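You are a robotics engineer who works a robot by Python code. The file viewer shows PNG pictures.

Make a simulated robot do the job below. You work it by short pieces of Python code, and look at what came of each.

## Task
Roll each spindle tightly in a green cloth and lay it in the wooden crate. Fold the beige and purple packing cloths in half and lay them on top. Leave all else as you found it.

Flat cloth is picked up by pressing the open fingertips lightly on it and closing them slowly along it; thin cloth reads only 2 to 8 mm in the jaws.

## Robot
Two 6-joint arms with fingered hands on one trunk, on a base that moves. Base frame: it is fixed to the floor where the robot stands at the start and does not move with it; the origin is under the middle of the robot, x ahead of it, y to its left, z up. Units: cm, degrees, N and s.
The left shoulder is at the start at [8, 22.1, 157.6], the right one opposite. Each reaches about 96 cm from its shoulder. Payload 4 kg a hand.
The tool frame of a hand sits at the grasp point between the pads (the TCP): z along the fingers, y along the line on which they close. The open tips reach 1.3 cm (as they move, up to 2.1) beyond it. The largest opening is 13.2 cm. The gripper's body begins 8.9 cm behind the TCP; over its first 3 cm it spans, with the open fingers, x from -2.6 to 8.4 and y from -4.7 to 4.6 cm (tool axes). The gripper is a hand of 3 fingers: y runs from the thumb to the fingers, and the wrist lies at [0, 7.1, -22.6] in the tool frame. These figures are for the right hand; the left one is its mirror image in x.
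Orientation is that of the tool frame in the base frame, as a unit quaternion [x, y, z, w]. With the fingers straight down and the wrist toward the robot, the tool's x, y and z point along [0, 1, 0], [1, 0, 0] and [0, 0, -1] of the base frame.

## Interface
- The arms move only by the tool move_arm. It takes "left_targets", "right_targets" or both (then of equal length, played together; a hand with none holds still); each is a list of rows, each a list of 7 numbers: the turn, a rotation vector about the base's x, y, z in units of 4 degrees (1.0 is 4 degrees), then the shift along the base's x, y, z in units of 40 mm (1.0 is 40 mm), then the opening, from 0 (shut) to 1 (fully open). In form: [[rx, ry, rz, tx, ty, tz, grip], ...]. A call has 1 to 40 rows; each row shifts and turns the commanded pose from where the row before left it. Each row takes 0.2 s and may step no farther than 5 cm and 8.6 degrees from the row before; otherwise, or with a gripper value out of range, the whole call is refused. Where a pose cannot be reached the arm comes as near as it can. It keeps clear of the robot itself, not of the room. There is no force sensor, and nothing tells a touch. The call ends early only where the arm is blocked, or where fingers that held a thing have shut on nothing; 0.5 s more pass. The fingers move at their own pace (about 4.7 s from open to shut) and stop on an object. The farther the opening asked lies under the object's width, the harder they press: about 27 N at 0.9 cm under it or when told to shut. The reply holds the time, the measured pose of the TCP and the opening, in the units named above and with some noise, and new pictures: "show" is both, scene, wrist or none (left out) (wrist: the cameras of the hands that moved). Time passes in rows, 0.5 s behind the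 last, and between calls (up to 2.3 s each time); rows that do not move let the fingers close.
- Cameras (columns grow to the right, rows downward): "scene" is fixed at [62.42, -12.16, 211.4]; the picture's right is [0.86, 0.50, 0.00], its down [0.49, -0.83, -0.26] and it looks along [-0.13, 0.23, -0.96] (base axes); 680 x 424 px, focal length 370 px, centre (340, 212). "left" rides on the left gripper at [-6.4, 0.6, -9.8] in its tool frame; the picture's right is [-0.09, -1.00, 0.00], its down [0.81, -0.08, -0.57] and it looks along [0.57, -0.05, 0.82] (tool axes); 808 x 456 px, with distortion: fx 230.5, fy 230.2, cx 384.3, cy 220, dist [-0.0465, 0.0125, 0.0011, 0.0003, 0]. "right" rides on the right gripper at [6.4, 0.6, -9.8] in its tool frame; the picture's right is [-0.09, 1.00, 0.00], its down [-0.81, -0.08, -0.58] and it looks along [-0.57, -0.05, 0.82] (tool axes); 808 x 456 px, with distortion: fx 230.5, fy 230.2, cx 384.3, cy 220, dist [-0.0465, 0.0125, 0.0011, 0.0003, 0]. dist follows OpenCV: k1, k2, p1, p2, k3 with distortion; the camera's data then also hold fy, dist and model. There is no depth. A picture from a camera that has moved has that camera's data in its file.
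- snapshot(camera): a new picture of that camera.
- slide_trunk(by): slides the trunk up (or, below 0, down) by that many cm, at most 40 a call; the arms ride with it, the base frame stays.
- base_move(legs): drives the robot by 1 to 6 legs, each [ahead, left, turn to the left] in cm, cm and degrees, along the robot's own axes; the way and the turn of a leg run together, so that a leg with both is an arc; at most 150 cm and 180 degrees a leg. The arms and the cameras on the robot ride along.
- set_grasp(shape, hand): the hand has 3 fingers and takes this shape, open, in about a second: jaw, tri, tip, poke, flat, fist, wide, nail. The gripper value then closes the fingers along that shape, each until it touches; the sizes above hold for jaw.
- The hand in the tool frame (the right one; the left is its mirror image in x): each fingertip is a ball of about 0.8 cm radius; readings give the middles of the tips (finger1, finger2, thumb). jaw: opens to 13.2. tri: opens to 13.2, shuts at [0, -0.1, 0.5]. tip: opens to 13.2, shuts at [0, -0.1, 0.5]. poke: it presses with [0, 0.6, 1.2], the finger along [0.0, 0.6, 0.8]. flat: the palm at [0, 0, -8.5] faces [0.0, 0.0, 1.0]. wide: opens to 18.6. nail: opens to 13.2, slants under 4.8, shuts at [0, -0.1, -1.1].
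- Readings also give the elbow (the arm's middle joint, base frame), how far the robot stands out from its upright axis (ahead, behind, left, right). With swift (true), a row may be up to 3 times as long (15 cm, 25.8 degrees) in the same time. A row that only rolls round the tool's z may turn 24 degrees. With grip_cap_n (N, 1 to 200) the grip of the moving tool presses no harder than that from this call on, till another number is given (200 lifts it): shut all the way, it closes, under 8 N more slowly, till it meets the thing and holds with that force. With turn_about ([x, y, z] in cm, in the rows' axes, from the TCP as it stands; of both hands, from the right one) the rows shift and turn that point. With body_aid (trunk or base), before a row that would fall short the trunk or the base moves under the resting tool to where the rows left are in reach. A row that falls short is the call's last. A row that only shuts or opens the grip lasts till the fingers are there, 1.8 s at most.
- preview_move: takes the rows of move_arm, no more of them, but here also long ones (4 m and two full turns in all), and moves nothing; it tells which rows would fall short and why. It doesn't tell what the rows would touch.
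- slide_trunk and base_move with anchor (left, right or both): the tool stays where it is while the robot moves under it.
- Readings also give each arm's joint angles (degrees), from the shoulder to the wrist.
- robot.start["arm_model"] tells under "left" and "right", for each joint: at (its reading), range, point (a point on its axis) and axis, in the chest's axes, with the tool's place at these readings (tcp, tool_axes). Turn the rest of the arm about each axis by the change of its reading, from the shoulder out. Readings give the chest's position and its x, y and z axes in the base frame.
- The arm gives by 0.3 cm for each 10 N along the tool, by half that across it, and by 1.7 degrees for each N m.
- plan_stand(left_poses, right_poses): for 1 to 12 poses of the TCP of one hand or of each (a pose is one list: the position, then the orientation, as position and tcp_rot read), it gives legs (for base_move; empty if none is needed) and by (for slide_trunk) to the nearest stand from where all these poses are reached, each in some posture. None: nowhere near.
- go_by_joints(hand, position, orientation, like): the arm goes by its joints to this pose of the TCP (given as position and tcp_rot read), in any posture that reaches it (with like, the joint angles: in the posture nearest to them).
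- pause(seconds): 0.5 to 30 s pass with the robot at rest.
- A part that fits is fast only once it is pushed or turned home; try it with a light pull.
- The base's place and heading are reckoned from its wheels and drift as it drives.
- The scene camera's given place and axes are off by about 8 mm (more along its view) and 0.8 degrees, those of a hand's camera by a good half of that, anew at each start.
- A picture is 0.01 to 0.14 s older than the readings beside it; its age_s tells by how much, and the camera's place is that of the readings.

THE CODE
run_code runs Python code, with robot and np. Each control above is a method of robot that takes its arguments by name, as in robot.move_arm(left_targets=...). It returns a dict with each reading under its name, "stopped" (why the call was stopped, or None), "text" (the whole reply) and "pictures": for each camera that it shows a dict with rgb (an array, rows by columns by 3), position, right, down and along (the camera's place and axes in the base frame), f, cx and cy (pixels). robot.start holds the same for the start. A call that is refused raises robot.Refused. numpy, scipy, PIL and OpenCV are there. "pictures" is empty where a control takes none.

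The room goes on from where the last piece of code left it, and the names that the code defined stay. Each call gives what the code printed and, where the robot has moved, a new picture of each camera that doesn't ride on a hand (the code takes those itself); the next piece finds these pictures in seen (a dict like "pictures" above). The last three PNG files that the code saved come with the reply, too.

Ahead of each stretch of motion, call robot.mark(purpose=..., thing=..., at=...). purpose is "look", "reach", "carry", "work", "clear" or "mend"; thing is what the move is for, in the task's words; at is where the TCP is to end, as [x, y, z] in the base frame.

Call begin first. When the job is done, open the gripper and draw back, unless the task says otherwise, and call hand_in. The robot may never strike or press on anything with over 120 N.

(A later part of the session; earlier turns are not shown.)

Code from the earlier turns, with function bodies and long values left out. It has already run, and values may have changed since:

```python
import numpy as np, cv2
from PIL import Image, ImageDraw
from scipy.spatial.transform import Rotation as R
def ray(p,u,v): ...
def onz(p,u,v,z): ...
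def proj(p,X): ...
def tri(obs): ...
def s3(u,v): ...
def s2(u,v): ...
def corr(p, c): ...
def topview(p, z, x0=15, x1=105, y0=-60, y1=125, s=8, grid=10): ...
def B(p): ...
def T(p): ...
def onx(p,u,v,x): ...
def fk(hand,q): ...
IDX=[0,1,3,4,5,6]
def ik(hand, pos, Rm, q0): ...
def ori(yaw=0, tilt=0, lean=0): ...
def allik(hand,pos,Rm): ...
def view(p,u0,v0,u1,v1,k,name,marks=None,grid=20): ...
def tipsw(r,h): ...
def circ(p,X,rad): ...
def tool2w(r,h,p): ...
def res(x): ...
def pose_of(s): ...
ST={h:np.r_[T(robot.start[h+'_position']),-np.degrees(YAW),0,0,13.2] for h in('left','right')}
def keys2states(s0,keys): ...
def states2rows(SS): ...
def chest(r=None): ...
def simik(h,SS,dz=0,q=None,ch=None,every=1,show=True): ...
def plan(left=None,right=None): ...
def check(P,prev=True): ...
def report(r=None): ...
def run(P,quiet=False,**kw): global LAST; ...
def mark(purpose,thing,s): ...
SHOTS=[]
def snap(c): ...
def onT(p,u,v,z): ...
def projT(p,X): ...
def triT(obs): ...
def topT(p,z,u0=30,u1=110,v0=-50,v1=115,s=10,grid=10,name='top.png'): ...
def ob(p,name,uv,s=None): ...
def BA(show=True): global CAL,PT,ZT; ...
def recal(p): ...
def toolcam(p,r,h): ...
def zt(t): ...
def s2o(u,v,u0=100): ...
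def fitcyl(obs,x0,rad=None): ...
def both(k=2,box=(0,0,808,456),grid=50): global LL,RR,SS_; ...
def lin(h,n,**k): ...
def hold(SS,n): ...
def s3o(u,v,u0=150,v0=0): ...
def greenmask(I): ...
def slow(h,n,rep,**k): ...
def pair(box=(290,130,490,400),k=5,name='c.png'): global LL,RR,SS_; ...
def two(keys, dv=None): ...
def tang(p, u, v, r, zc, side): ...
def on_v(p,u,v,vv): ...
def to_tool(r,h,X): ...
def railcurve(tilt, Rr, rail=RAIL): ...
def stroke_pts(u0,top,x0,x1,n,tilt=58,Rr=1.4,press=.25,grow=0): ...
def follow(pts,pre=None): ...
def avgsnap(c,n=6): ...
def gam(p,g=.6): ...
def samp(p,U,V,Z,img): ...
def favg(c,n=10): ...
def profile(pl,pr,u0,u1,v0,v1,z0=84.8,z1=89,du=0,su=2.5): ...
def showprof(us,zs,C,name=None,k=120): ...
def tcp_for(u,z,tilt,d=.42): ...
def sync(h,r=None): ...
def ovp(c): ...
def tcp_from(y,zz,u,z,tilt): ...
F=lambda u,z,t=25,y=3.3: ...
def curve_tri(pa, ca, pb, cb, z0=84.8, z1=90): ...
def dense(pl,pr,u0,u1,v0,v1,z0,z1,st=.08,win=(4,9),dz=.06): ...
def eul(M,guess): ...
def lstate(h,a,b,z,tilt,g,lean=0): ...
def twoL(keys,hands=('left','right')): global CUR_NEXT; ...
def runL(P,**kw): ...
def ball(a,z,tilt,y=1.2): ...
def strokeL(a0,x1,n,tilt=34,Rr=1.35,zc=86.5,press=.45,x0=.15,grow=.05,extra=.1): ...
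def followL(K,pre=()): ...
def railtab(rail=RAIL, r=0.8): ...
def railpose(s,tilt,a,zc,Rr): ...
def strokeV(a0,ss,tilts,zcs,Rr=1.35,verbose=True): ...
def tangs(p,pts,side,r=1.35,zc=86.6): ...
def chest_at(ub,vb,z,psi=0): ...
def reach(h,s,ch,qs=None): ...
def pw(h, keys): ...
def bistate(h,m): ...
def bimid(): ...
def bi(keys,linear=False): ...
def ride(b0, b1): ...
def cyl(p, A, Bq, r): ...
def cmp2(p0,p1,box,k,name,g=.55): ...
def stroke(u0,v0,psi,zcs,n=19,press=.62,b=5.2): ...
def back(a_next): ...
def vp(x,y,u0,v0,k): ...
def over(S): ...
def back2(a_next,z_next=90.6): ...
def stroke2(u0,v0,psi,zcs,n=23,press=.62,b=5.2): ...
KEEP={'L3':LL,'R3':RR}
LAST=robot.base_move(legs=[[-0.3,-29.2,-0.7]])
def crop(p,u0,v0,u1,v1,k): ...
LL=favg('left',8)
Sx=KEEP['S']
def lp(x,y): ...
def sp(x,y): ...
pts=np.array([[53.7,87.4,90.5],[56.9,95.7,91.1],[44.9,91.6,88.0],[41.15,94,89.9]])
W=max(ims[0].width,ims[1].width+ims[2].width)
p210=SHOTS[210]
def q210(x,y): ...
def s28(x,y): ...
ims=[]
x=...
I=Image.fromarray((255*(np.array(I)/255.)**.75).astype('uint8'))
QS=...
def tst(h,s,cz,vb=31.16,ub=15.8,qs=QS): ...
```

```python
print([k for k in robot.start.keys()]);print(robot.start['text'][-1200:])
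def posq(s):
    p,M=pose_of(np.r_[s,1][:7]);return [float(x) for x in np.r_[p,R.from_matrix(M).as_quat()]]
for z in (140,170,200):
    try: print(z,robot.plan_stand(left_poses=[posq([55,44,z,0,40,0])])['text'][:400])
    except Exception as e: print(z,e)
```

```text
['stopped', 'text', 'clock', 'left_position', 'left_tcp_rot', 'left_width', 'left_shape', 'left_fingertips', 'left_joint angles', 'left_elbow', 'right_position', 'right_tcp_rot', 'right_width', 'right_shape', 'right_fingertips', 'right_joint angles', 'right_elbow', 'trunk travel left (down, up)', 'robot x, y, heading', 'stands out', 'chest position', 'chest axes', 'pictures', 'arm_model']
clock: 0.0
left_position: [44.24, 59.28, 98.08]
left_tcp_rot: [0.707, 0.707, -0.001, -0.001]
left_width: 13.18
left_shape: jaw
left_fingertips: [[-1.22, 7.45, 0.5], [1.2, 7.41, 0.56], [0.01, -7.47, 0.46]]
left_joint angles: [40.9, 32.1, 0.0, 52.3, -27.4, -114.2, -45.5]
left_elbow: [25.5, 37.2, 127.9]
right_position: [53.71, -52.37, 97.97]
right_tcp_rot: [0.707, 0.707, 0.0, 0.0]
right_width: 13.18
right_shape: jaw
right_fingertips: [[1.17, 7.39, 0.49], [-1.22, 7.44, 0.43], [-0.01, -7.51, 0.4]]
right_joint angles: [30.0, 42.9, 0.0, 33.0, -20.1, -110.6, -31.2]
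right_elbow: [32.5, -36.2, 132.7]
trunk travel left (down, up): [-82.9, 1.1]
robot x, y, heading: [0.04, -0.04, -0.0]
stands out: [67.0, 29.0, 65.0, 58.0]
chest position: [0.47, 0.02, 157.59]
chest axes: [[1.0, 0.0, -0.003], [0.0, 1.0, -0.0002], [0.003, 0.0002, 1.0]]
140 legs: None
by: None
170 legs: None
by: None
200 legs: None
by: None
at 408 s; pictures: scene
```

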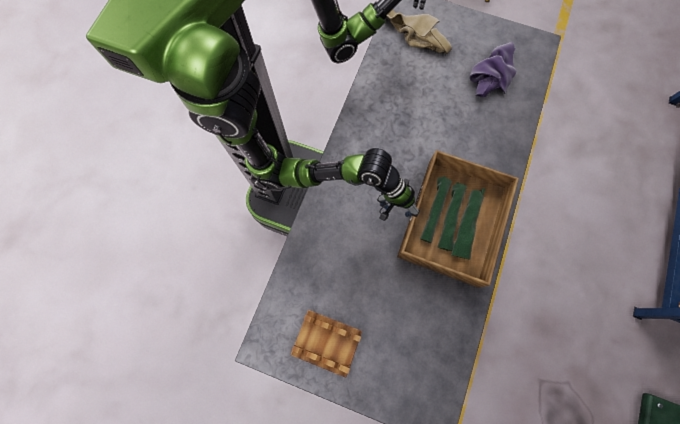

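```python
import itertools
for cz in(145.6,158.5):
  for yaw,tilts in((0,(45,60,75,90)),(-180,(0,20,40))):
    for t in tilts:
        row=[]
        for u in(46,54,62,70):
            e,q=tst('left',[u,44,118,yaw,t,0],cz,qs=QS[:4]);row.append('%4.1f j4 %3d j6 %4d j7 %4d'%(e,q[2],q[4],q[5]))
        print(cz,yaw,t,' | '.join(row))
```

```text
145.6 0 45 11.8 j4 147 j6 -115 j7   58 |  9.1 j4 147 j6 -115 j7   31 |  6.6 j4 147 j6 -115 j7   17 |  6.3 j4 136 j6 -115 j7   13
145.6 0 60  9.0 j4 147 j6 -115 j7   64 |  6.7 j4 147 j6 -115 j7   36 |  2.9 j4 147 j6 -115 j7   18 |  2.2 j4 138 j6 -115 j7   12
145.6 0 75  6.2 j4 147 j6 -114 j7   72 |  5.2 j4 147 j6 -101 j7   46 |  1.9 j4 147 j6 -103 j7   22 |  0.0 j4 140 j6 -104 j7   13
145.6 0 90  3.1 j4 147 j6 -104 j7   81 |  2.5 j4 147 j6  -77 j7   54 |  0.1 j4 147 j6  -77 j7   26 |  0.0 j4 138 j6  -78 j7   17
145.6 -180 0  7.8 j4 147 j6 -115 j7 -169 |  2.8 j4 147 j6 -115 j7 -171 |  0.3 j4 138 j6 -115 j7 -172 |  0.2 j4 123 j6 -109 j7 -172
145.6 -180 20  8.3 j4 147 j6 -111 j7 -163 |  5.0 j4 147 j6 -107 j7 -170 |  0.3 j4 147 j6  -94 j7 -170 |  0.0 j4 135 j6  -89 j7 -171
145.6 -180 40  6.3 j4 147 j6  -94 j7 -120 |  5.2 j4 147 j6  -70 j7 -131 |  1.9 j4 147 j6  -61 j7 -156 |  0.0 j4 140 j6  -60 j7 -165
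158.5 0 45  2.8 j4 147 j6 -115 j7   43 |  1.2 j4 145 j6 -115 j7   24 |  1.6 j4 135 j6 -115 j7   17 |  1.5 j4 123 j6 -115 j7   14
158.5 0 60  1.6 j4 147 j6  -96 j7   57 |  0.0 j4 145 j6  -98 j7   29 |  0.0 j4 137 j6 -101 j7   19 |  0.0 j4 126 j6 -102 j7   15
158.5 0 75  0.0 j4 144 j6  -87 j7   73 |  0.0 j4 141 j6  -76 j7   41 |  0.0 j4 135 j6  -77 j7   25 |  0.0 j4 125 j6  -79 j7   18
158.5 0 90  0.0 j4 135 j6  -89 j7   92 |  0.0 j4 133 j6  -61 j7   60 |  0.0 j4 128 j6  -55 j7   37 |  0.0 j4 121 j6  -55 j7   25
158.5 -180 0  1.8 j4 147 j6  -96 j7 -156 |  0.0 j4 141 j6  -93 j7 -164 |  0.0 j4 130 j6  -92 j7 -168 |  0.0 j4 116 j6  -89 j7 -170
158.5 -180 20  2.2 j4 147 j6  -75 j7 -126 |  0.0 j4 145 j6  -66 j7 -152 |  0.0 j4 136 j6  -66 j7 -161 |  0.0 j4 125 j6  -65 j7 -165
158.5 -180 40  0.0 j4 144 j6  -76 j7 -100 |  0.0 j4 141 j6  -47 j7 -119 |  0.0 j4 135 j6  -39 j7 -138 |  0.0 j4 126 j6  -38 j7 -150
at 408 s; pictures: none, as the robot has not moved
```

```python
P=plan(left=[(8,dict(u=40.5,v=95.5,z=99,yaw=-28,tilt=8,lean=2,g=4.5)),(7,dict(u=36.2,v=97.6,z=92,yaw=3,tilt=10,lean=0,g=3.4))])
ok=check(P)
mark('reach','beige packing cloth',[36.3,97.5,86.5])
if ok: run(P)
LL=favg('left',4);view(LL,0,0,808,456,2,'l.png',grid=50);KEEP['B2']=LL
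```

```text
left 15 rows, max turn 9.8, max shift 2.0
left ik err max 0.00 at 15 min [  45.    6.   90.  -37. -115. -143.] max [ 70.  15. 123. -30. -92. -78.] step [3. 1. 3. 1. 3. 7.] end [  70.   15.   90.  -30. -115.  -78.]
every row is in reach
left fingertips at the last pose, as now bent (base frame): [[25.1, 101.7, 92.3], [24.6, 104.1, 92.3], [16.5, 101.2, 90.9]]
at 408 s; pictures: scene, l.png
```

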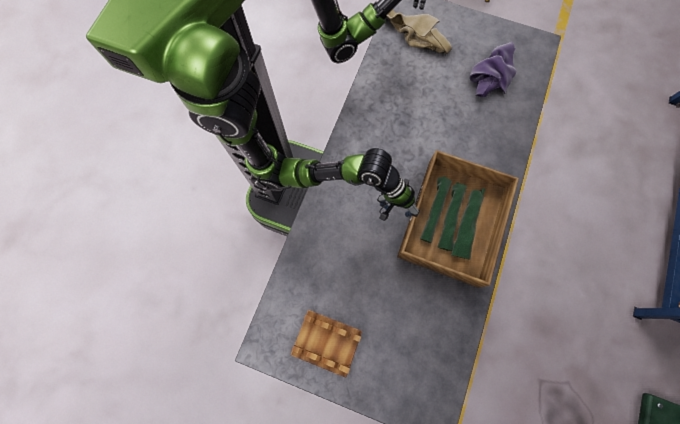

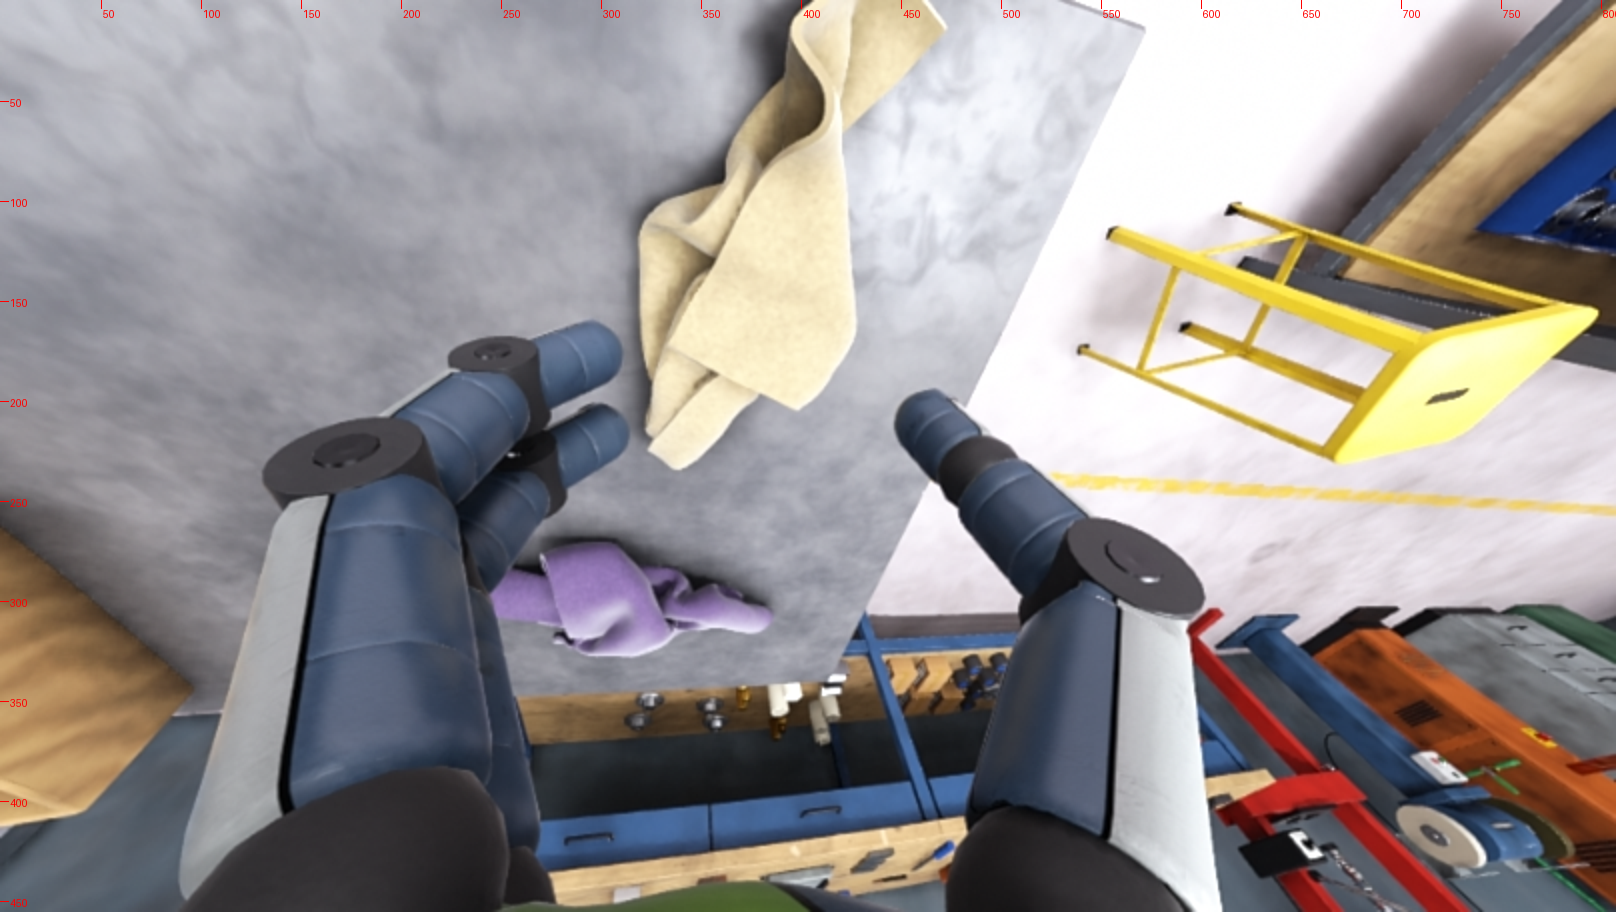

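```python
P=plan(left=[(9,dict(u=39.5,v=95.5,z=98,yaw=-30,tilt=20,lean=3,g=4.5)),(8,dict(u=34.3,v=97.2,z=90.8,yaw=3,tilt=38,lean=0,g=3.0))])
ok=check(P)
if ok: run(P)
LL=favg('left',4);view(LL,0,0,808,456,2,'l.png',grid=50);KEEP['B2']=LL
```

```text
left 17 rows, max turn 9.0, max shift 2.0
left ik err max 0.00 at 17 min [  45.    5.   93.  -34. -104. -143.] max [ 86.   9. 123.  -2. -92. -85.] step [4. 1. 3. 4. 2. 6.] end [  86.    9.   93.   -2. -104.  -85.]
every row is in reach
left fingertips at the last pose, as now bent (base frame): [[22.7, 101.0, 93.1], [22.2, 103.3, 93.0], [15.8, 100.7, 87.8]]
at 408 s; pictures: scene, l.png
```

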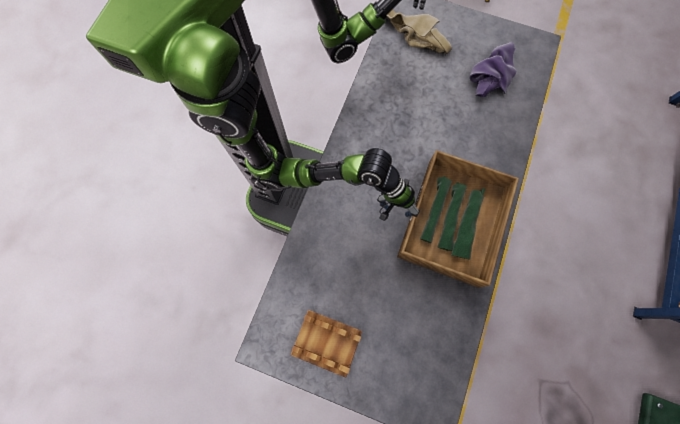

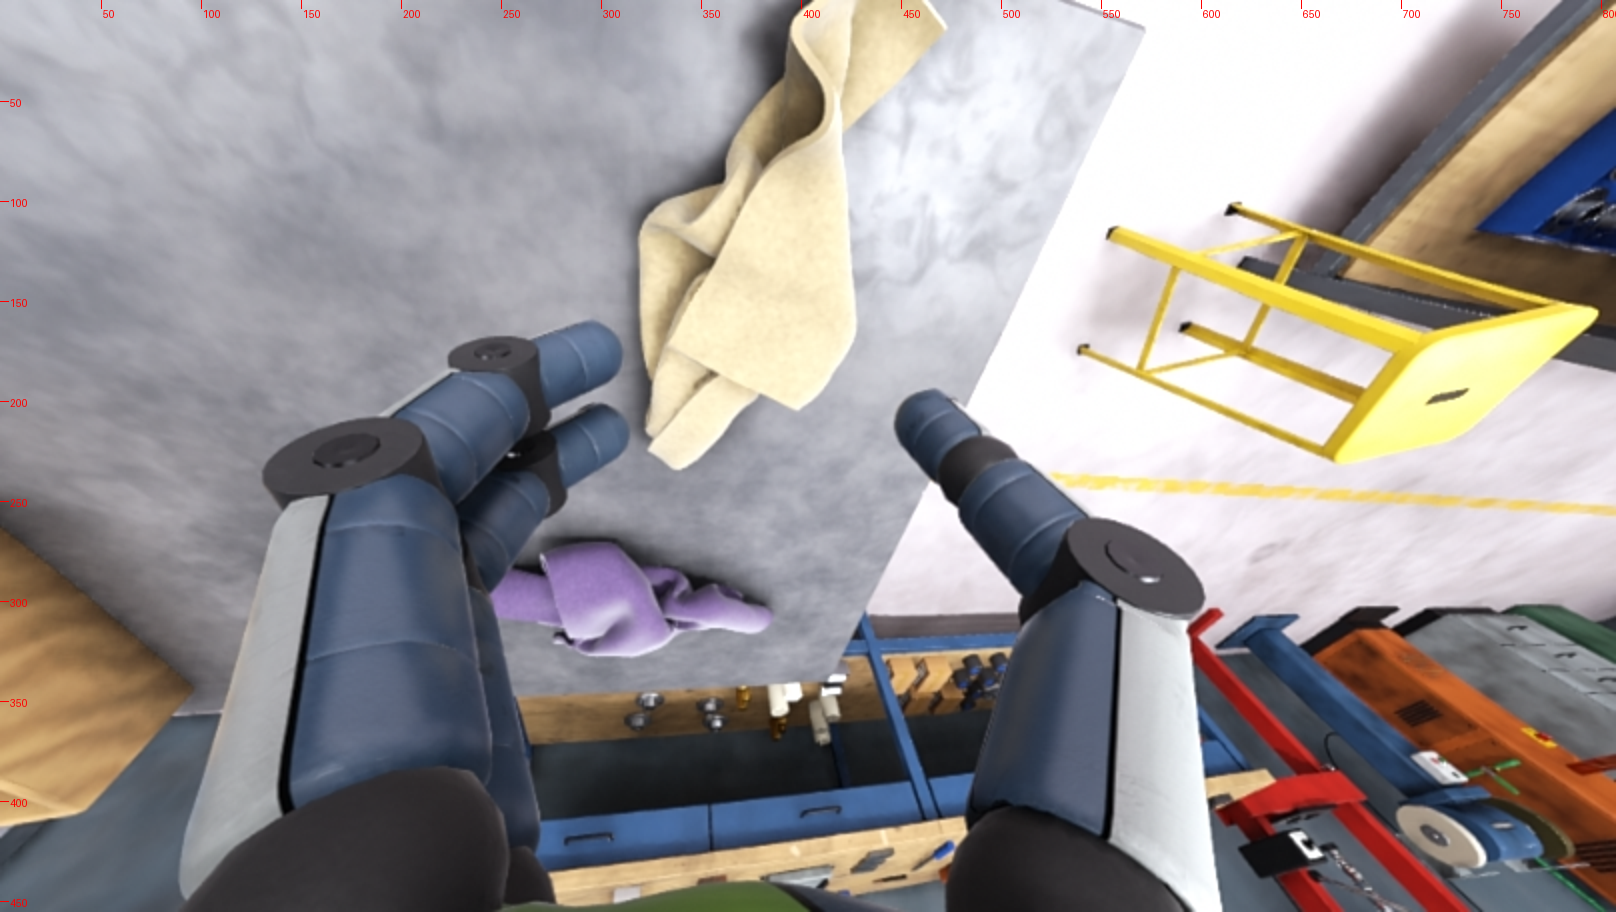

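```python
def retime(P,amax=8.0,bmax=4.4):
    # stretch time where a row would be too long
    n=len(next(iter(P.values())))-1;c=np.ones(n)
    for h,SS in P.items():
        rows=np.array(states2rows(SS));c=np.maximum(c,np.maximum(np.linalg.norm(rows[:,:3],axis=1)*4/amax,np.linalg.norm(rows[:,3:6],axis=1)*4/bmax))
    if c.max()<=1: return P
    tt=np.r_[0,np.cumsum(c)];m=int(np.ceil(tt[-1]));x=np.interp(np.linspace(0,tt[-1],m+1),tt,np.arange(n+1))
    return {h:np.stack([np.interp(x,np.arange(n+1),SS[:,i]) for i in range(7)],1) for h,SS in P.items()}
P=retime(P);ok=check(P,prev=False)
if ok: run(P)
LL=favg('left',4);view(LL,0,0,808,456,2,'l.png',grid=50);KEEP['B2']=LL
```

```text
left 18 rows, max turn 7.7, max shift 1.7
left ik err max 0.00 at 18 min [  45.    5.   93.  -34. -104. -143.] max [ 86.   9. 123.  -2. -92. -85.] step [3. 1. 3. 3. 1. 5.] end [  86.    9.   93.   -2. -104.  -85.]
left cmd [34.3 97.2 90.8  3.  38.   0.   3. ] off [0.03 0.1  0.06] [-0.   0.3 -0.2] w 3.16 tips [[-1.18, 2.32, 0.47], [1.19, 2.29, 0.54], [-0.02, -2.45, 0.38]] q [86.3, 9.5, 93.2, -2.2, -104.7, -85.1]
right cmd [ 66.   14.  103.  170.    8.    0.    4.8] off [-0.07 -0.04  0.02] [-0.3  0.2  0.1] w 4.72 tips [[1.22, 3.18, 0.53], [-1.15, 3.17, 0.6], [0.0, -3.26, 0.4]] q [-9.8, -2.5, 127.3, -14.3, -79.0, -162.6]
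t 411.5 chest [10.85, 33.59, 145.64] base [10.54, 33.18, 9.3]
at 412 s; pictures: scene, l.png
```

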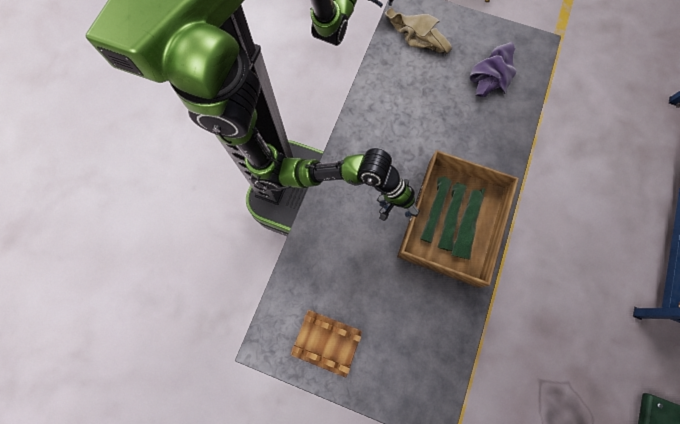

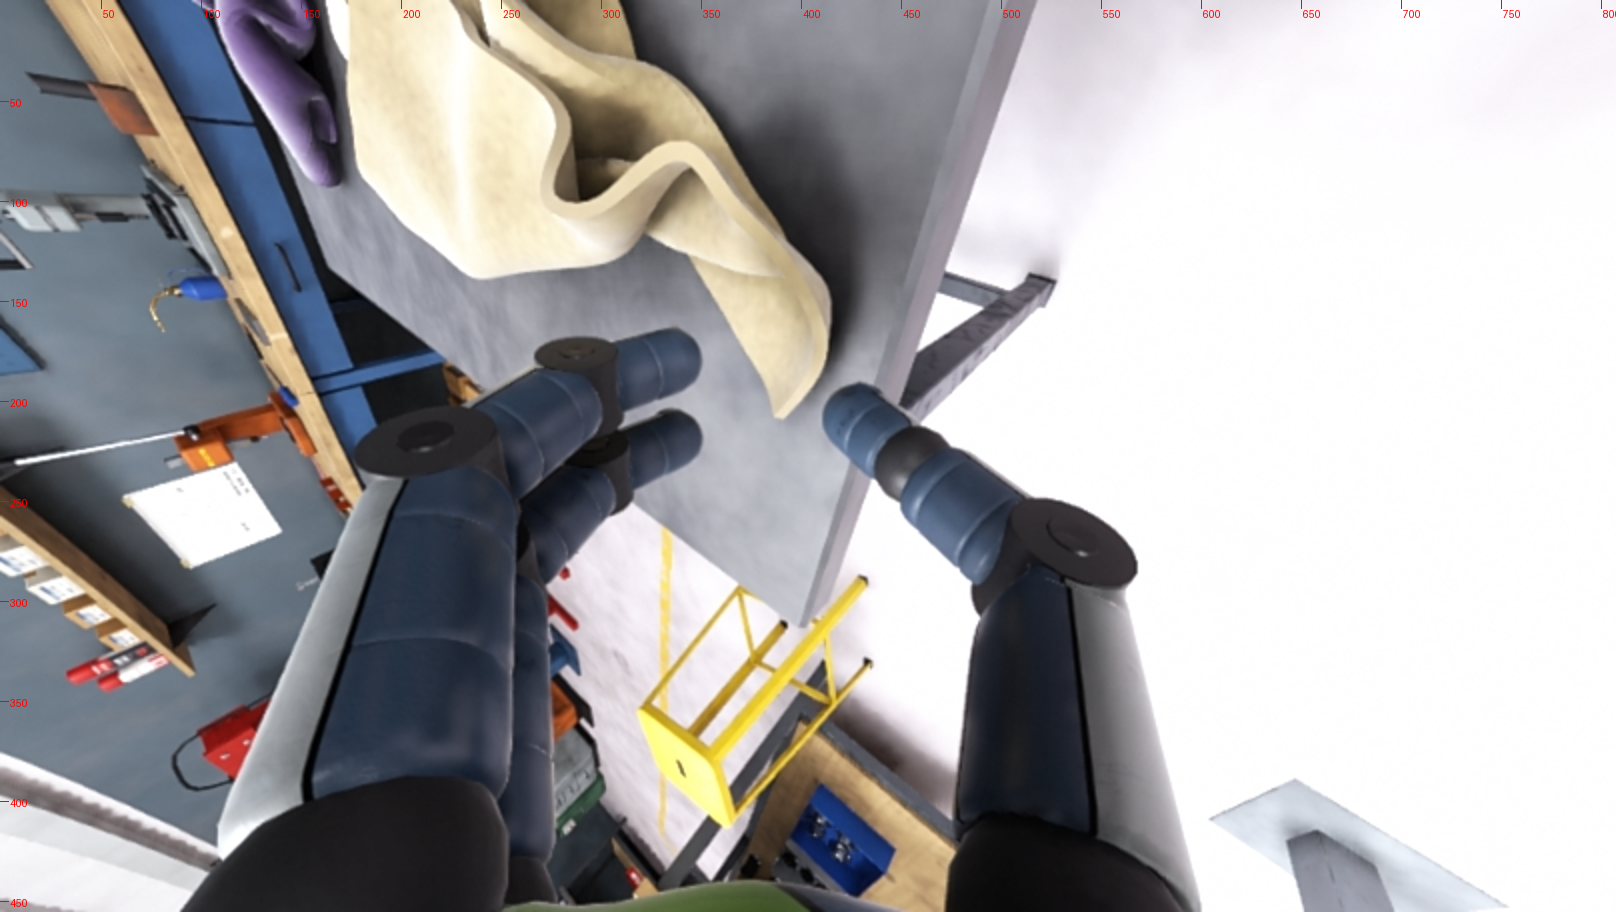

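```python
B1=KEEP['B1'];B2=LL
a=view(B2,310,50,450,230,7,None,grid=20);a=Image.fromarray((255*(np.array(a)/255.)**1.8).astype('uint8'));a.save('l.png')
print('C0',triT([(B1,*lp(1040,85)),(B2,*s2(776,417))]))
print('S1',triT([(B1,*lp(590,80)),(B2,*s2(685,152))]))
print('S2',triT([(B1,*lp(690,310)),(B2,*s2(575,212))]))
def curve_pts(pa,qa,pb,qb):
    # match points of polyline qa (in pa) to polyline qb (in pb)
    qb=np.array(qb,float);t=np.linspace(0,len(qb)-1,200);D=np.stack([np.interp(t,np.arange(len(qb)),qb[:,i]) for i in(0,1)],1)
    for q in qa:
        rs=[triT([(pa,*q),(pb,*d)]) for d in D];E=[r[1][0] for r in rs];i=int(np.argmin(E));print(np.round(q,1),rs[i],round(t[i],1))
hemB2=[s2(*q) for q in [(778,415),(800,392),(818,360),(822,330),(808,295),(770,255),(730,205),(695,160)]]
curve_pts(B1,[lp(1035,75),lp(1010,40),lp(985,3)],B2,hemB2)
hemS=[s28(*q) for q in [(385,210),(300,245),(235,310),(205,355),(260,425),(365,497)]]
curve_pts(B2,hemB2,Sx,hemS)
```

```text
C0 (array([ 36.56, 100.08,  86.31]), [0.0, 0.0])
S1 (array([38.61, 91.96, 89.52]), [0.0, 0.0])
S2 (array([41.11, 93.77, 91.06]), [0.02, 0.02])
[472.1  12.1] (array([36.47, 99.93, 86.35]), [0.0, 0.0]) 0.0
[467.9   6.2] (array([36.14, 99.32, 86.34]), [0.0, 0.0]) 0.5
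[463.8   0.1] (array([35.81, 98.71, 86.38]), [0.01, 0.01]) 0.9
[388.8 207.2] (array([36.6 , 99.99, 85.92]), [0.21, 0.21]) 0.0
[399.8 195.8] (array([35.91, 98.79, 86.09]), [0.0, 0.0]) 0.7
[408.8 179.8] (array([35.36, 97.25, 86.37]), [0.01, 0.01]) 1.7
[410.8 164.8] (array([35.23, 96.07, 86.79]), [0.0, 0.0]) 2.4
[403.8 147.2] (array([35.39, 94.88, 87.76]), [0.0, 0.0]) 2.7
[384.8 127.2] (array([35.75, 93.75, 89.3 ]), [0.0, 0.0]) 2.3
[364.8 102.2] (array([36.04, 92.67, 90.62]), [0.0, 0.0]) 2.1
[347.2  79.8] (array([36.24, 91.89, 91.54]), [0.0, 0.0]) 2.0
at 412 s; pictures: l.png
```

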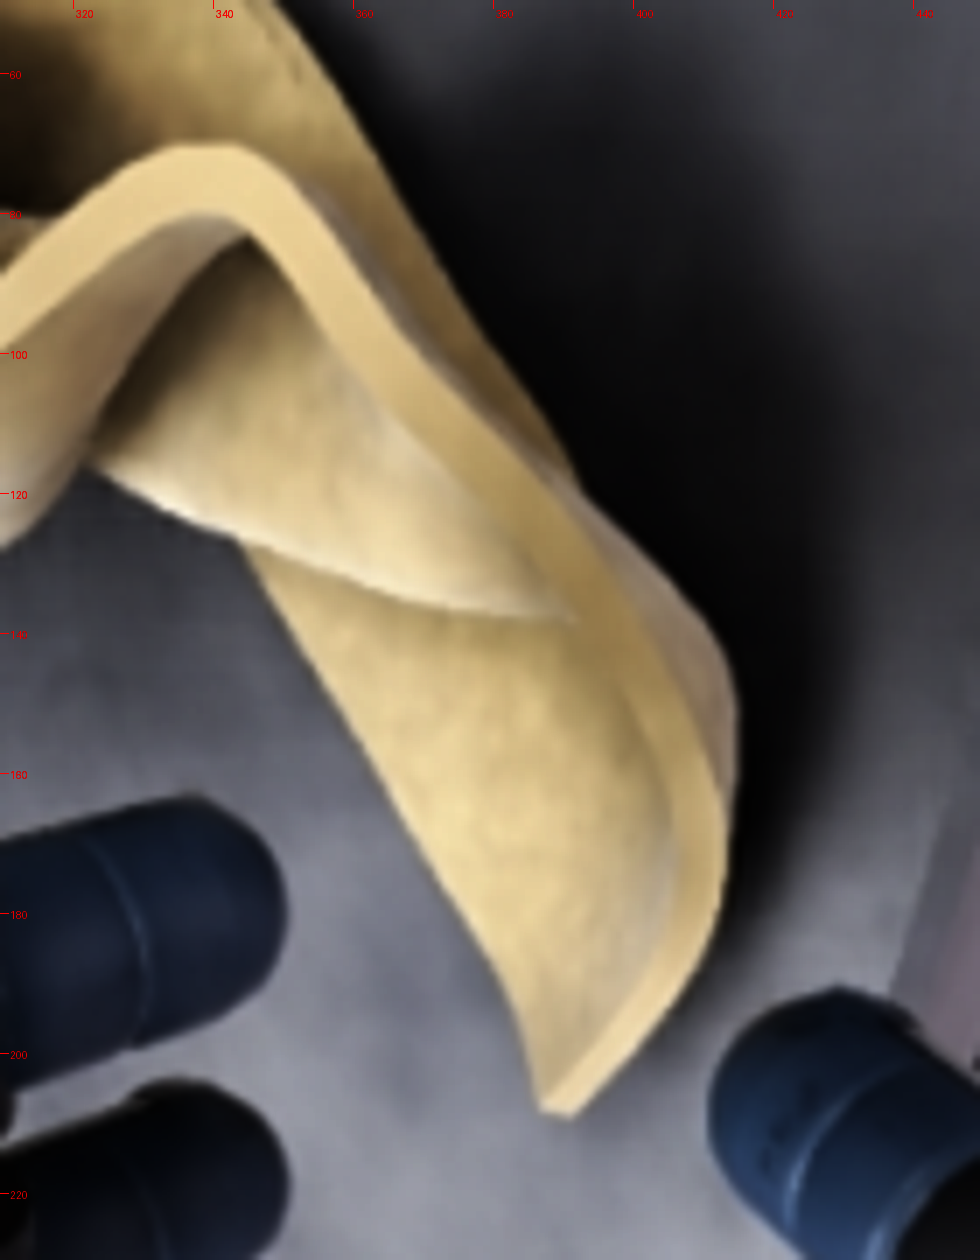

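```python
def at_tip(pt,yaw,tilt,lean,g,which='f'):
    M=ori(yaw,tilt,lean);o=[0,g/2+.82,.5] if which=='f' else [0,-(g/2+.88),.4]
    return np.r_[np.array(pt)-M@o,yaw,tilt,lean,g]
Fc=np.array([37.65,97.25,86.38])
s1=at_tip(Fc+[-.1,.1,2.6],-12,12,0,2.5);s2_=at_tip(Fc,-14,8,0,2.5)
P=retime(plan(left=[(6,s1),(4,s2_)]));ok=check(P)
mark('reach','beige packing cloth',s2_)
if ok: run(P)
LL=favg('left',2);view(LL,250,50,520,300,4,'l.png',grid=50)
```

```text
left 10 rows, max turn 7.0, max shift 0.8
left ik err max 0.00 at 1 min [  69.    9.   86.  -33. -104.  -88.] max [ 86.  11.  94.  -2. -98. -85.] step [4. 0. 2. 6. 1. 1.] end [ 69.  11.  86. -33. -98. -87.]
every row is in reach
left fingertips at the last pose, as now bent (base frame): [[22.3, 100.7, 86.4], [22.5, 103.1, 86.5], [17.7, 102.3, 85.9]]
left cmd [ 35.59  97.75  86.6  -14.     8.     0.     2.5 ] off [-0.01  0.11  0.13] [-0.3 -0.   0.3] w 2.69 tips [[-1.19, 2.13, 0.48], [1.15, 2.19, 0.52], [-0.04, -2.2, 0.48]] q [69.4, 11.2, 86.0, -32.4, -98.1, -87.5]
right cmd [ 66.   14.  103.  170.    8.    0.    4.8] off [-0.08 -0.06  0.02] [-0.3  0.2  0.1] w 4.72 tips [[1.22, 3.18, 0.53], [-1.15, 3.17, 0.6], [0.0, -3.26, 0.4]] q [-9.8, -2.5, 127.4, -14.3, -79.0, -162.6]
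t 414.0 chest [10.88, 33.57, 145.64] base [10.54, 33.18, 9.3]
at 414 s; pictures: scene, l.png
```

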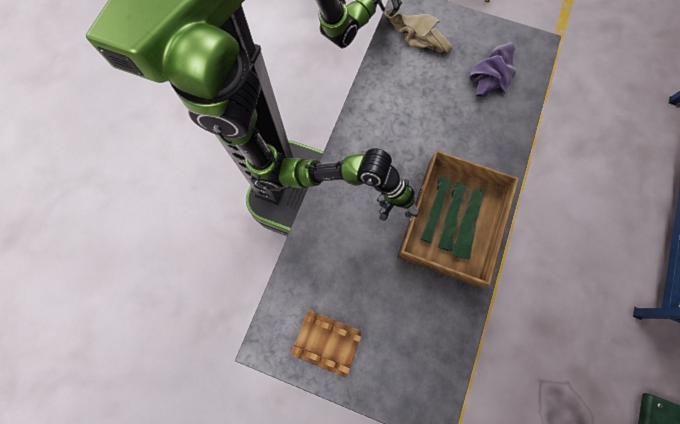

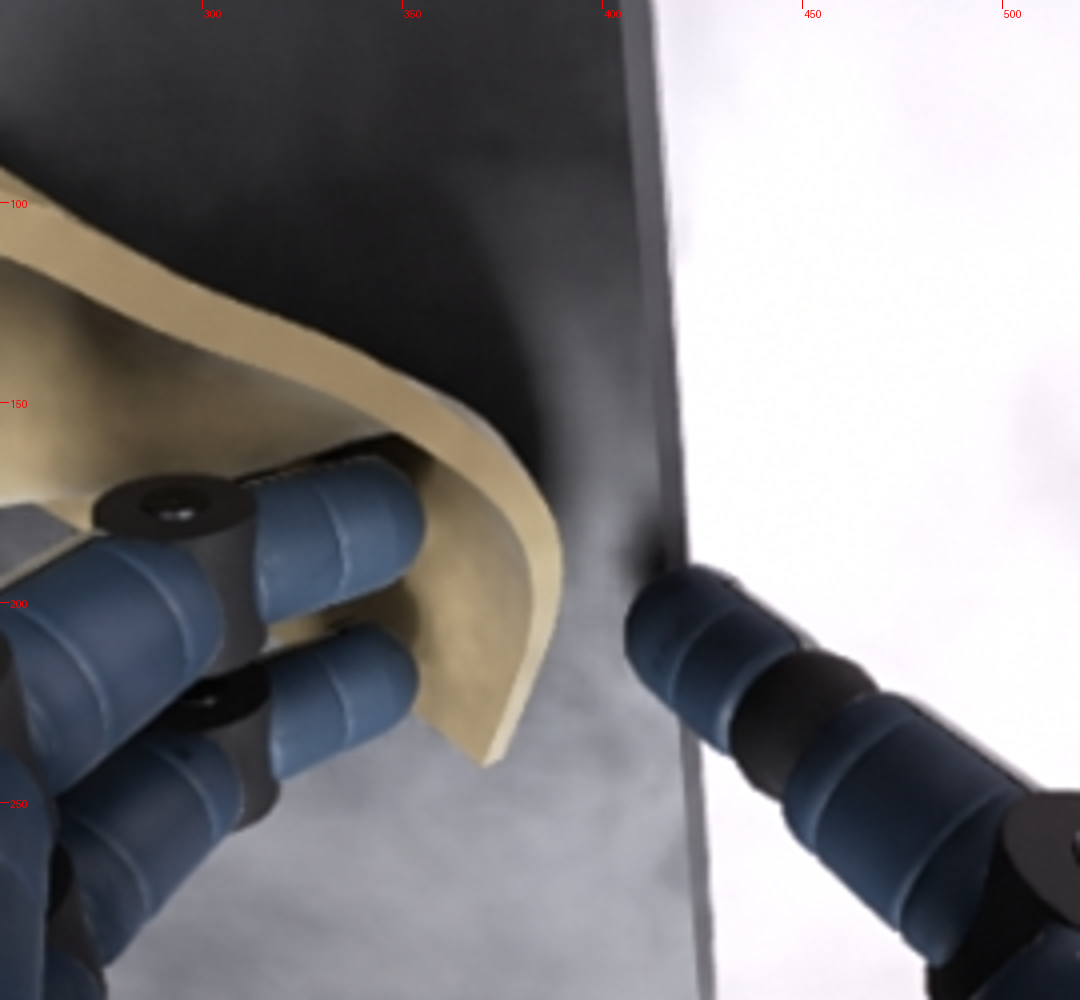

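```python
S_l=[ST['left'].copy()]+[at_tip(Fc+[0,0,.03],-14,t,0,g) for g,t in zip([2.1,1.7,1.3,.9,.5,0,0,0],[9,10,11,12.5,14,15,15,15])]
S_l=np.array(S_l);S_l[-3:,:3]=S_l[-4,:3]
run({'left':S_l},grip_cap_n=22)
LL=favg('left',2);view(LL,250,50,520,300,4,'l.png',grid=50)
```

```text
left cmd [ 36.52  97.51  86.64 -14.    15.     0.     0.  ] off [-0.03  0.12  0.04] [-0.2  0.1  0.3] w 0.7 tips [[-1.18, 0.86, 0.43], [1.27, 0.69, 0.25], [0.07, -0.52, 0.04]] q [71.6, 9.8, 88.2, -25.8, -96.1, -87.9]
right cmd [ 66.   14.  103.  170.    8.    0.    4.8] off [-0.08 -0.05  0.02] [-0.3  0.2  0.1] w 4.72 tips [[1.22, 3.18, 0.53], [-1.15, 3.17, 0.6], [0.0, -3.26, 0.4]] q [-9.8, -2.5, 127.4, -14.3, -79.0, -162.6]
t 416.1 chest [10.88, 33.58, 145.64] base [10.54, 33.18, 9.3]
at 416 s; pictures: scene, l.png
```

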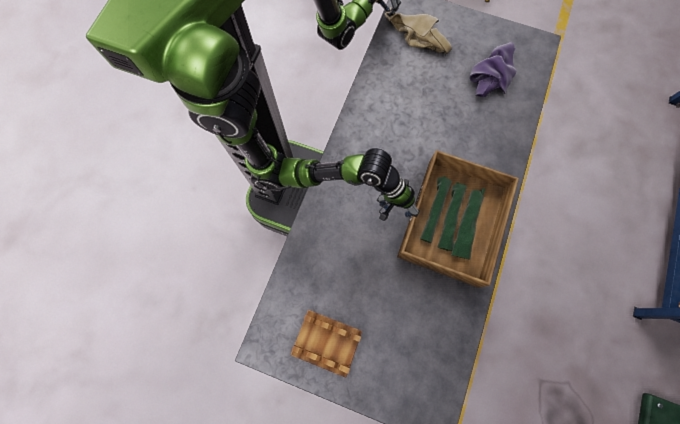

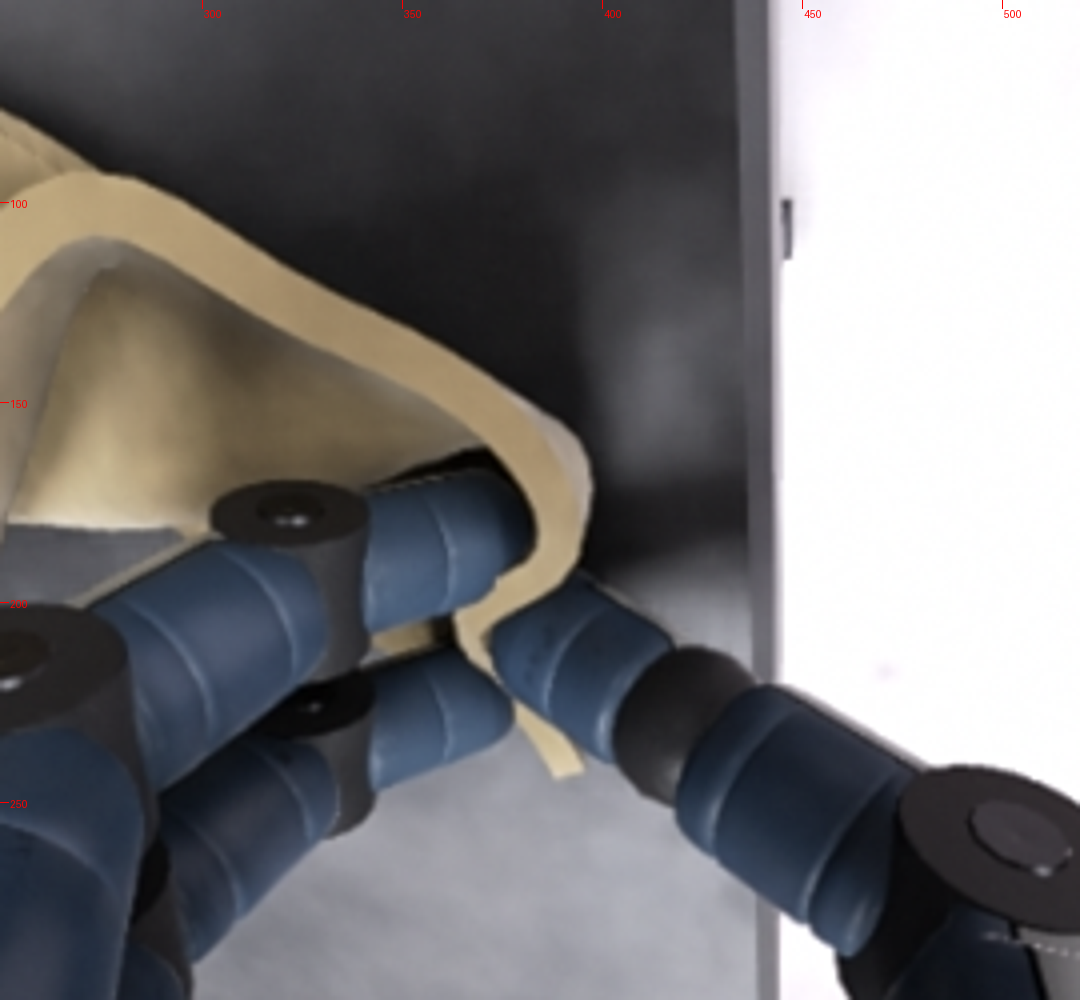

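```python
print(LAST['trunk travel left (down, up)'])
mark('carry','beige packing cloth',[56,45,128])
def trunk(by,**kw):
    global LAST
    z0=LAST['chest position'][2]
    before={h:T(LAST[h+'_position']) for h in ST}
    LAST=robot.slide_trunk(by=by,**kw)
    for h in ST:
        if kw.get('anchor') not in (h,'both'): ST[h][2]+=LAST['chest position'][2]-z0
    report()
trunk(12.8)
LL=favg('left',2);view(LL,0,0,808,456,2,'l.png',grid=50)
```

```text
[-70.9, 13.1]
left cmd [ 36.52  97.51  99.49 -14.    15.     0.     0.  ] off [-0.    0.08 -0.11] [-0.2  0.1  0.3] w 0.59 tips [[-1.18, 0.86, 0.43], [1.27, 0.69, 0.25], [-0.04, -0.38, -0.01]] q [71.5, 9.8, 88.0, -25.8, -95.9, -87.7]
right cmd [ 66.    14.   115.85 170.     8.     0.     4.8 ] off [-0.04 -0.06 -0.18] [-0.2  0.2  0.1] w 4.72 tips [[1.22, 3.18, 0.53], [-1.15, 3.17, 0.6], [0.0, -3.26, 0.4]] q [-9.7, -2.6, 127.1, -14.3, -78.6, -162.5]
t 418.1 chest [10.87, 33.59, 158.49] base [10.54, 33.18, 9.3]
at 418 s; pictures: scene, l.png
```

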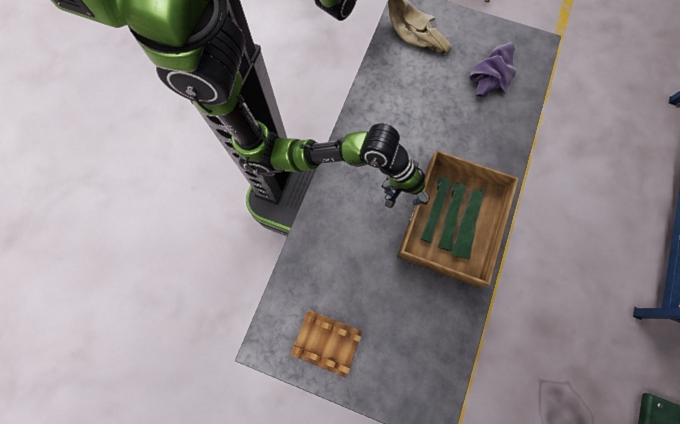

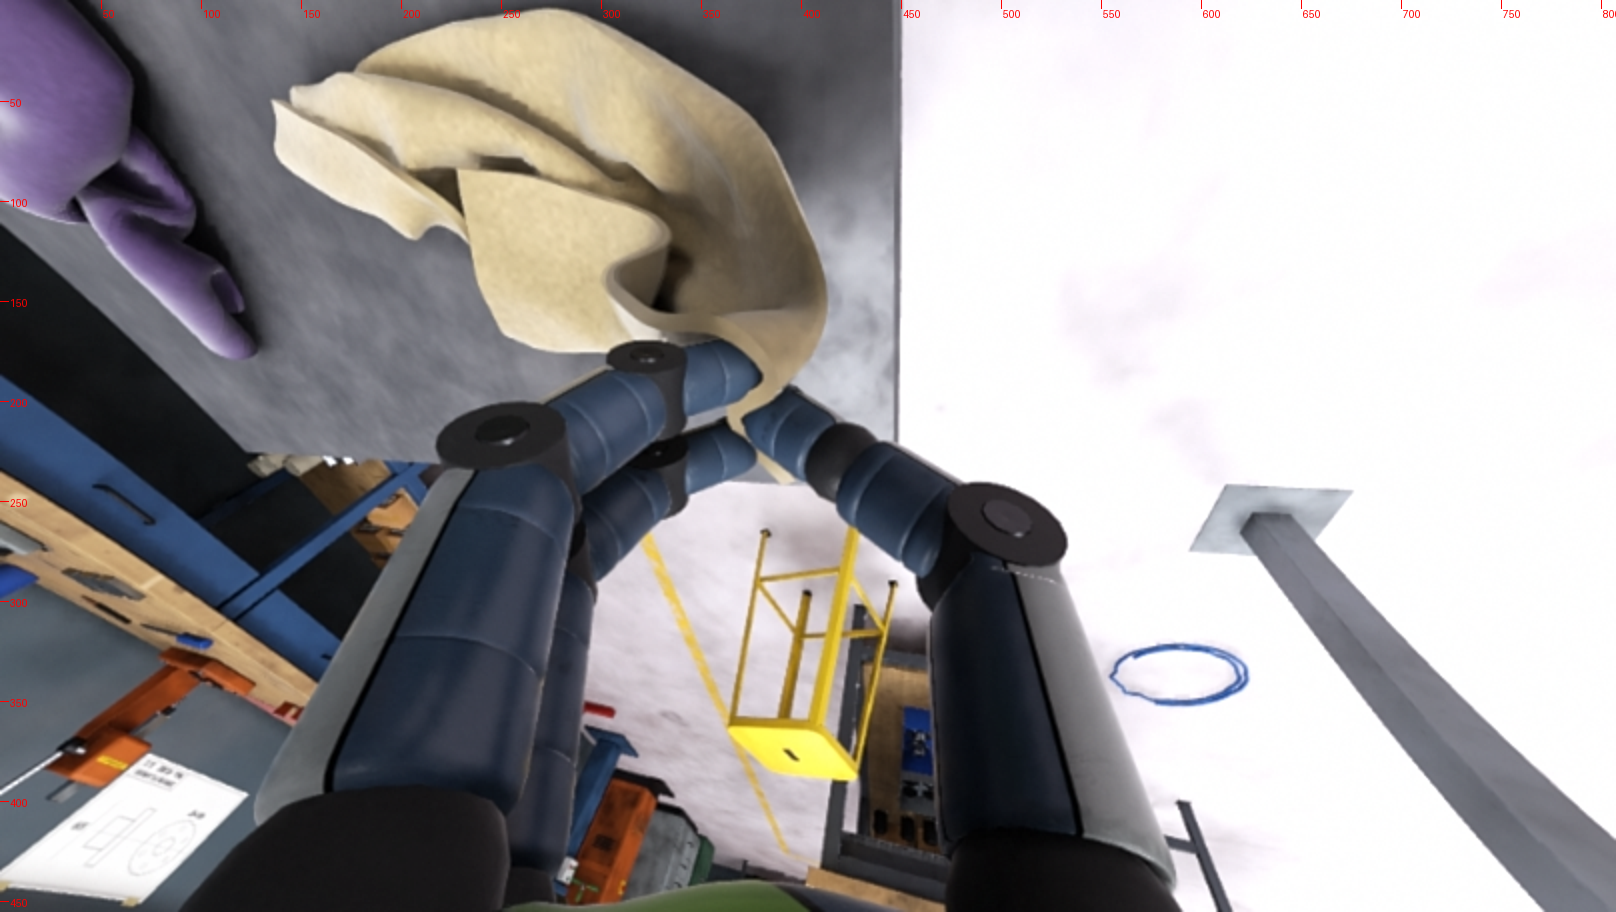

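```python
P=retime(plan(left=[(9,dict(u=48,v=91,z=119,yaw=-8,tilt=45,lean=8)),(7,dict(u=54,v=74,z=128,yaw=-3,tilt=65,lean=8)),(11,dict(u=57,v=46,z=128.5,yaw=0,tilt=75,lean=0))],
       right=[(8,{}),(16,dict(u=56,v=12,z=105,yaw=180,tilt=12,lean=45,g=6))]))
check(P)
```

```text
left 27 rows, max turn 4.8, max shift 3.5
left ik err max 5.57 at 21 min [ -38.  -38.   88.  -28. -115.  -88.] max [ 71.  10. 147.  24. -66.  34.] step [24.  8.  5. 21. 17. 27.] end [-38. -27. 147. -28. -89.  34.]
right 27 rows, max turn 4.3, max shift 1.4
right ik err max 7.28 at 24 min [ -10.  -22.  122.  -14.  -79. -172.] max [  14.   -2.  128.   31.  -57. -162.] step [3. 2. 1. 7. 3. 3.] end [  14.  -22.  122.   31.  -57. -172.]
left hand would fall short: row 9, 10, 11, 13, 18, 19, 20, 21, 22, 23, 24, 25, 26 (row 9: joint 5 at its end (1 is at the shoulder); short by 1.0 cm and 1.0 degrees; no clear posture reaches the last pose from here; it does with the base 0.0 cm ahead and 10.0 to the left; it does with the tool turned by [9.0, -20.0, 21.0] degrees about the base axes; with body_aid the robot looks for a place from which the rows are in reach)
right hand would fall short: row 15, 16, 17, 18, 19, 20, 21, 22, 23 (row 15: joint 6 at its end (1 is at the shoulder); short by 0.3 cm and 1.0 degrees; another posture of the arm reaches the last pose; with body_aid the robot looks for a place from which the rows are in reach)
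left fingertips at the last pose, as now bent (base frame): [[50.0, 53.2, 129.1], [49.5, 55.5, 129.1], [49.1, 54.2, 128.1]]
right fingertips at the last pose, as now bent (base frame): [[50.7,
at 418 s; pictures: scene
```

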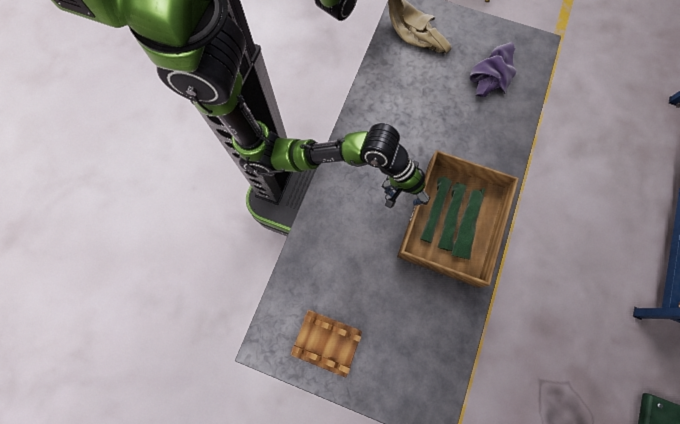

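```python
P=retime(plan(left=[(8,dict(u=48,v=92,z=114,yaw=-8,tilt=50,lean=12)),(7,dict(u=61,v=77,z=123,yaw=-3,tilt=66,lean=12)),(10,dict(u=65,v=50,z=125,yaw=0,tilt=66,lean=5))],
       right=[(8,{}),(16,dict(u=60,v=24,z=104,yaw=172,tilt=18,lean=40,g=6))]))
check(P)
```

```text
left 25 rows, max turn 6.5, max shift 3.6
left ik err max 0.00 at 25 min [ -14.  -14.   88.  -26. -106.  -88.] max [ 72.  10. 144.  10. -96.  12.] step [8. 2. 5. 5. 1. 6.] end [ -14.  -11.  142.  -10. -106.   12.]
right 25 rows, max turn 3.9, max shift 1.6
right ik err max 1.08 at 25 min [ -10.  -22.  114.  -14.  -79. -172.] max [  -2.   -2.  127.   32.  -34. -159.] step [1. 2. 2. 6. 5. 4.] end [  -5.  -22.  114.   32.  -34. -172.]
right hand would fall short: row 21, 22 (row 21: joint 6 at its end (1 is at the shoulder); short by 0.4 cm and 1.0 degrees; another posture of the arm reaches the last pose; with body_aid the robot looks for a place from which the rows are in reach)
left fingertips at the last pose, as now bent (base frame): [[57.5, 58.4, 125.5], [56.8, 60.7, 125.5], [56.3, 59.4, 124.6]]
right fingertips at the last pose, as now bent (base frame): [[52.7, 32.2, 102.1], [52.3, 34.0, 103.6], [58.8, 33.3, 104.4]]
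at 418 s; pictures: scene
```

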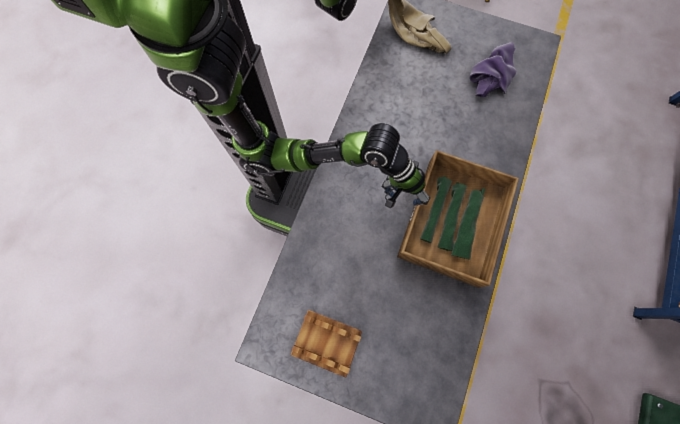

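```python
P=retime(plan(left=[(8,dict(u=48,v=92,z=114,yaw=-8,tilt=50,lean=12)),(7,dict(u=61,v=77,z=123,yaw=-3,tilt=66,lean=12)),(11,dict(u=65,v=50,z=125,yaw=0,tilt=66,lean=5))],
       right=[(8,{}),(16,dict(u=60,v=27,z=105,yaw=168,tilt=10,lean=30,g=6))]))
ok=check(P)
mark('carry','beige packing cloth',P['left'][-1])
if ok: run(P,grip_cap_n=15)
both(2)
```

```text
left 26 rows, max turn 6.5, max shift 3.6
left ik err max 0.00 at 17 min [ -14.  -14.   88.  -26. -106.  -88.] max [ 72.  10. 144.  10. -96.  12.] step [7. 2. 5. 5. 1. 6.] end [ -14.  -11.  142.  -10. -106.   12.]
right 26 rows, max turn 2.8, max shift 1.7
right ik err max 0.00 at 23 min [ -16.  -17.  117.  -14.  -79. -162.] max [ -10.   -2.  127.    4.  -48. -144.] step [1. 2. 1. 2. 3. 2.] end [ -16.  -17.  117.    4.  -48. -144.]
every row is in reach
left fingertips at the last pose, as now bent (base frame): [[57.5, 58.4, 125.5], [56.8, 60.7, 125.6], [56.3, 59.4, 124.6]]
right fingertips at the last pose, as now bent (base frame): [[51.9, 35.2, 103.7], [51.9, 37.3, 104.8], [58.4, 35.9, 104.8]]
left cmd [ 65.  50. 125.   0.  66.   5.   0.] off [0.03 0.03 0.01] [ 0.  -0.  -0.2] w 0.43 tips [[-1.18, 0.86, 0.43], [1.13, 0.7, 0.38], [-0.01, -0.4, 0.14]] q [-13.4, -11.8, 143.0, -9.8, -106.2, 12.1]
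right cmd [ 60.  27. 105. 168.  10.  30.   6.] off [-0.02 -0.16 -0.08] [-0.2  0.1 -0.2] w 5.89 tips [[1.27, 3.65, 0.45], [-1.21, 3.69, 0.46], [0.04, -3.71, 0.36]] q [-16.1, -17.5, 117.5, 2.8, -47.8, -143.0]
t 424.6 chest [10.89, 33.44, 158.46] base [10.54, 33.18, 9.3]
at 425 s; pictures: scene, r.png, l.png
```

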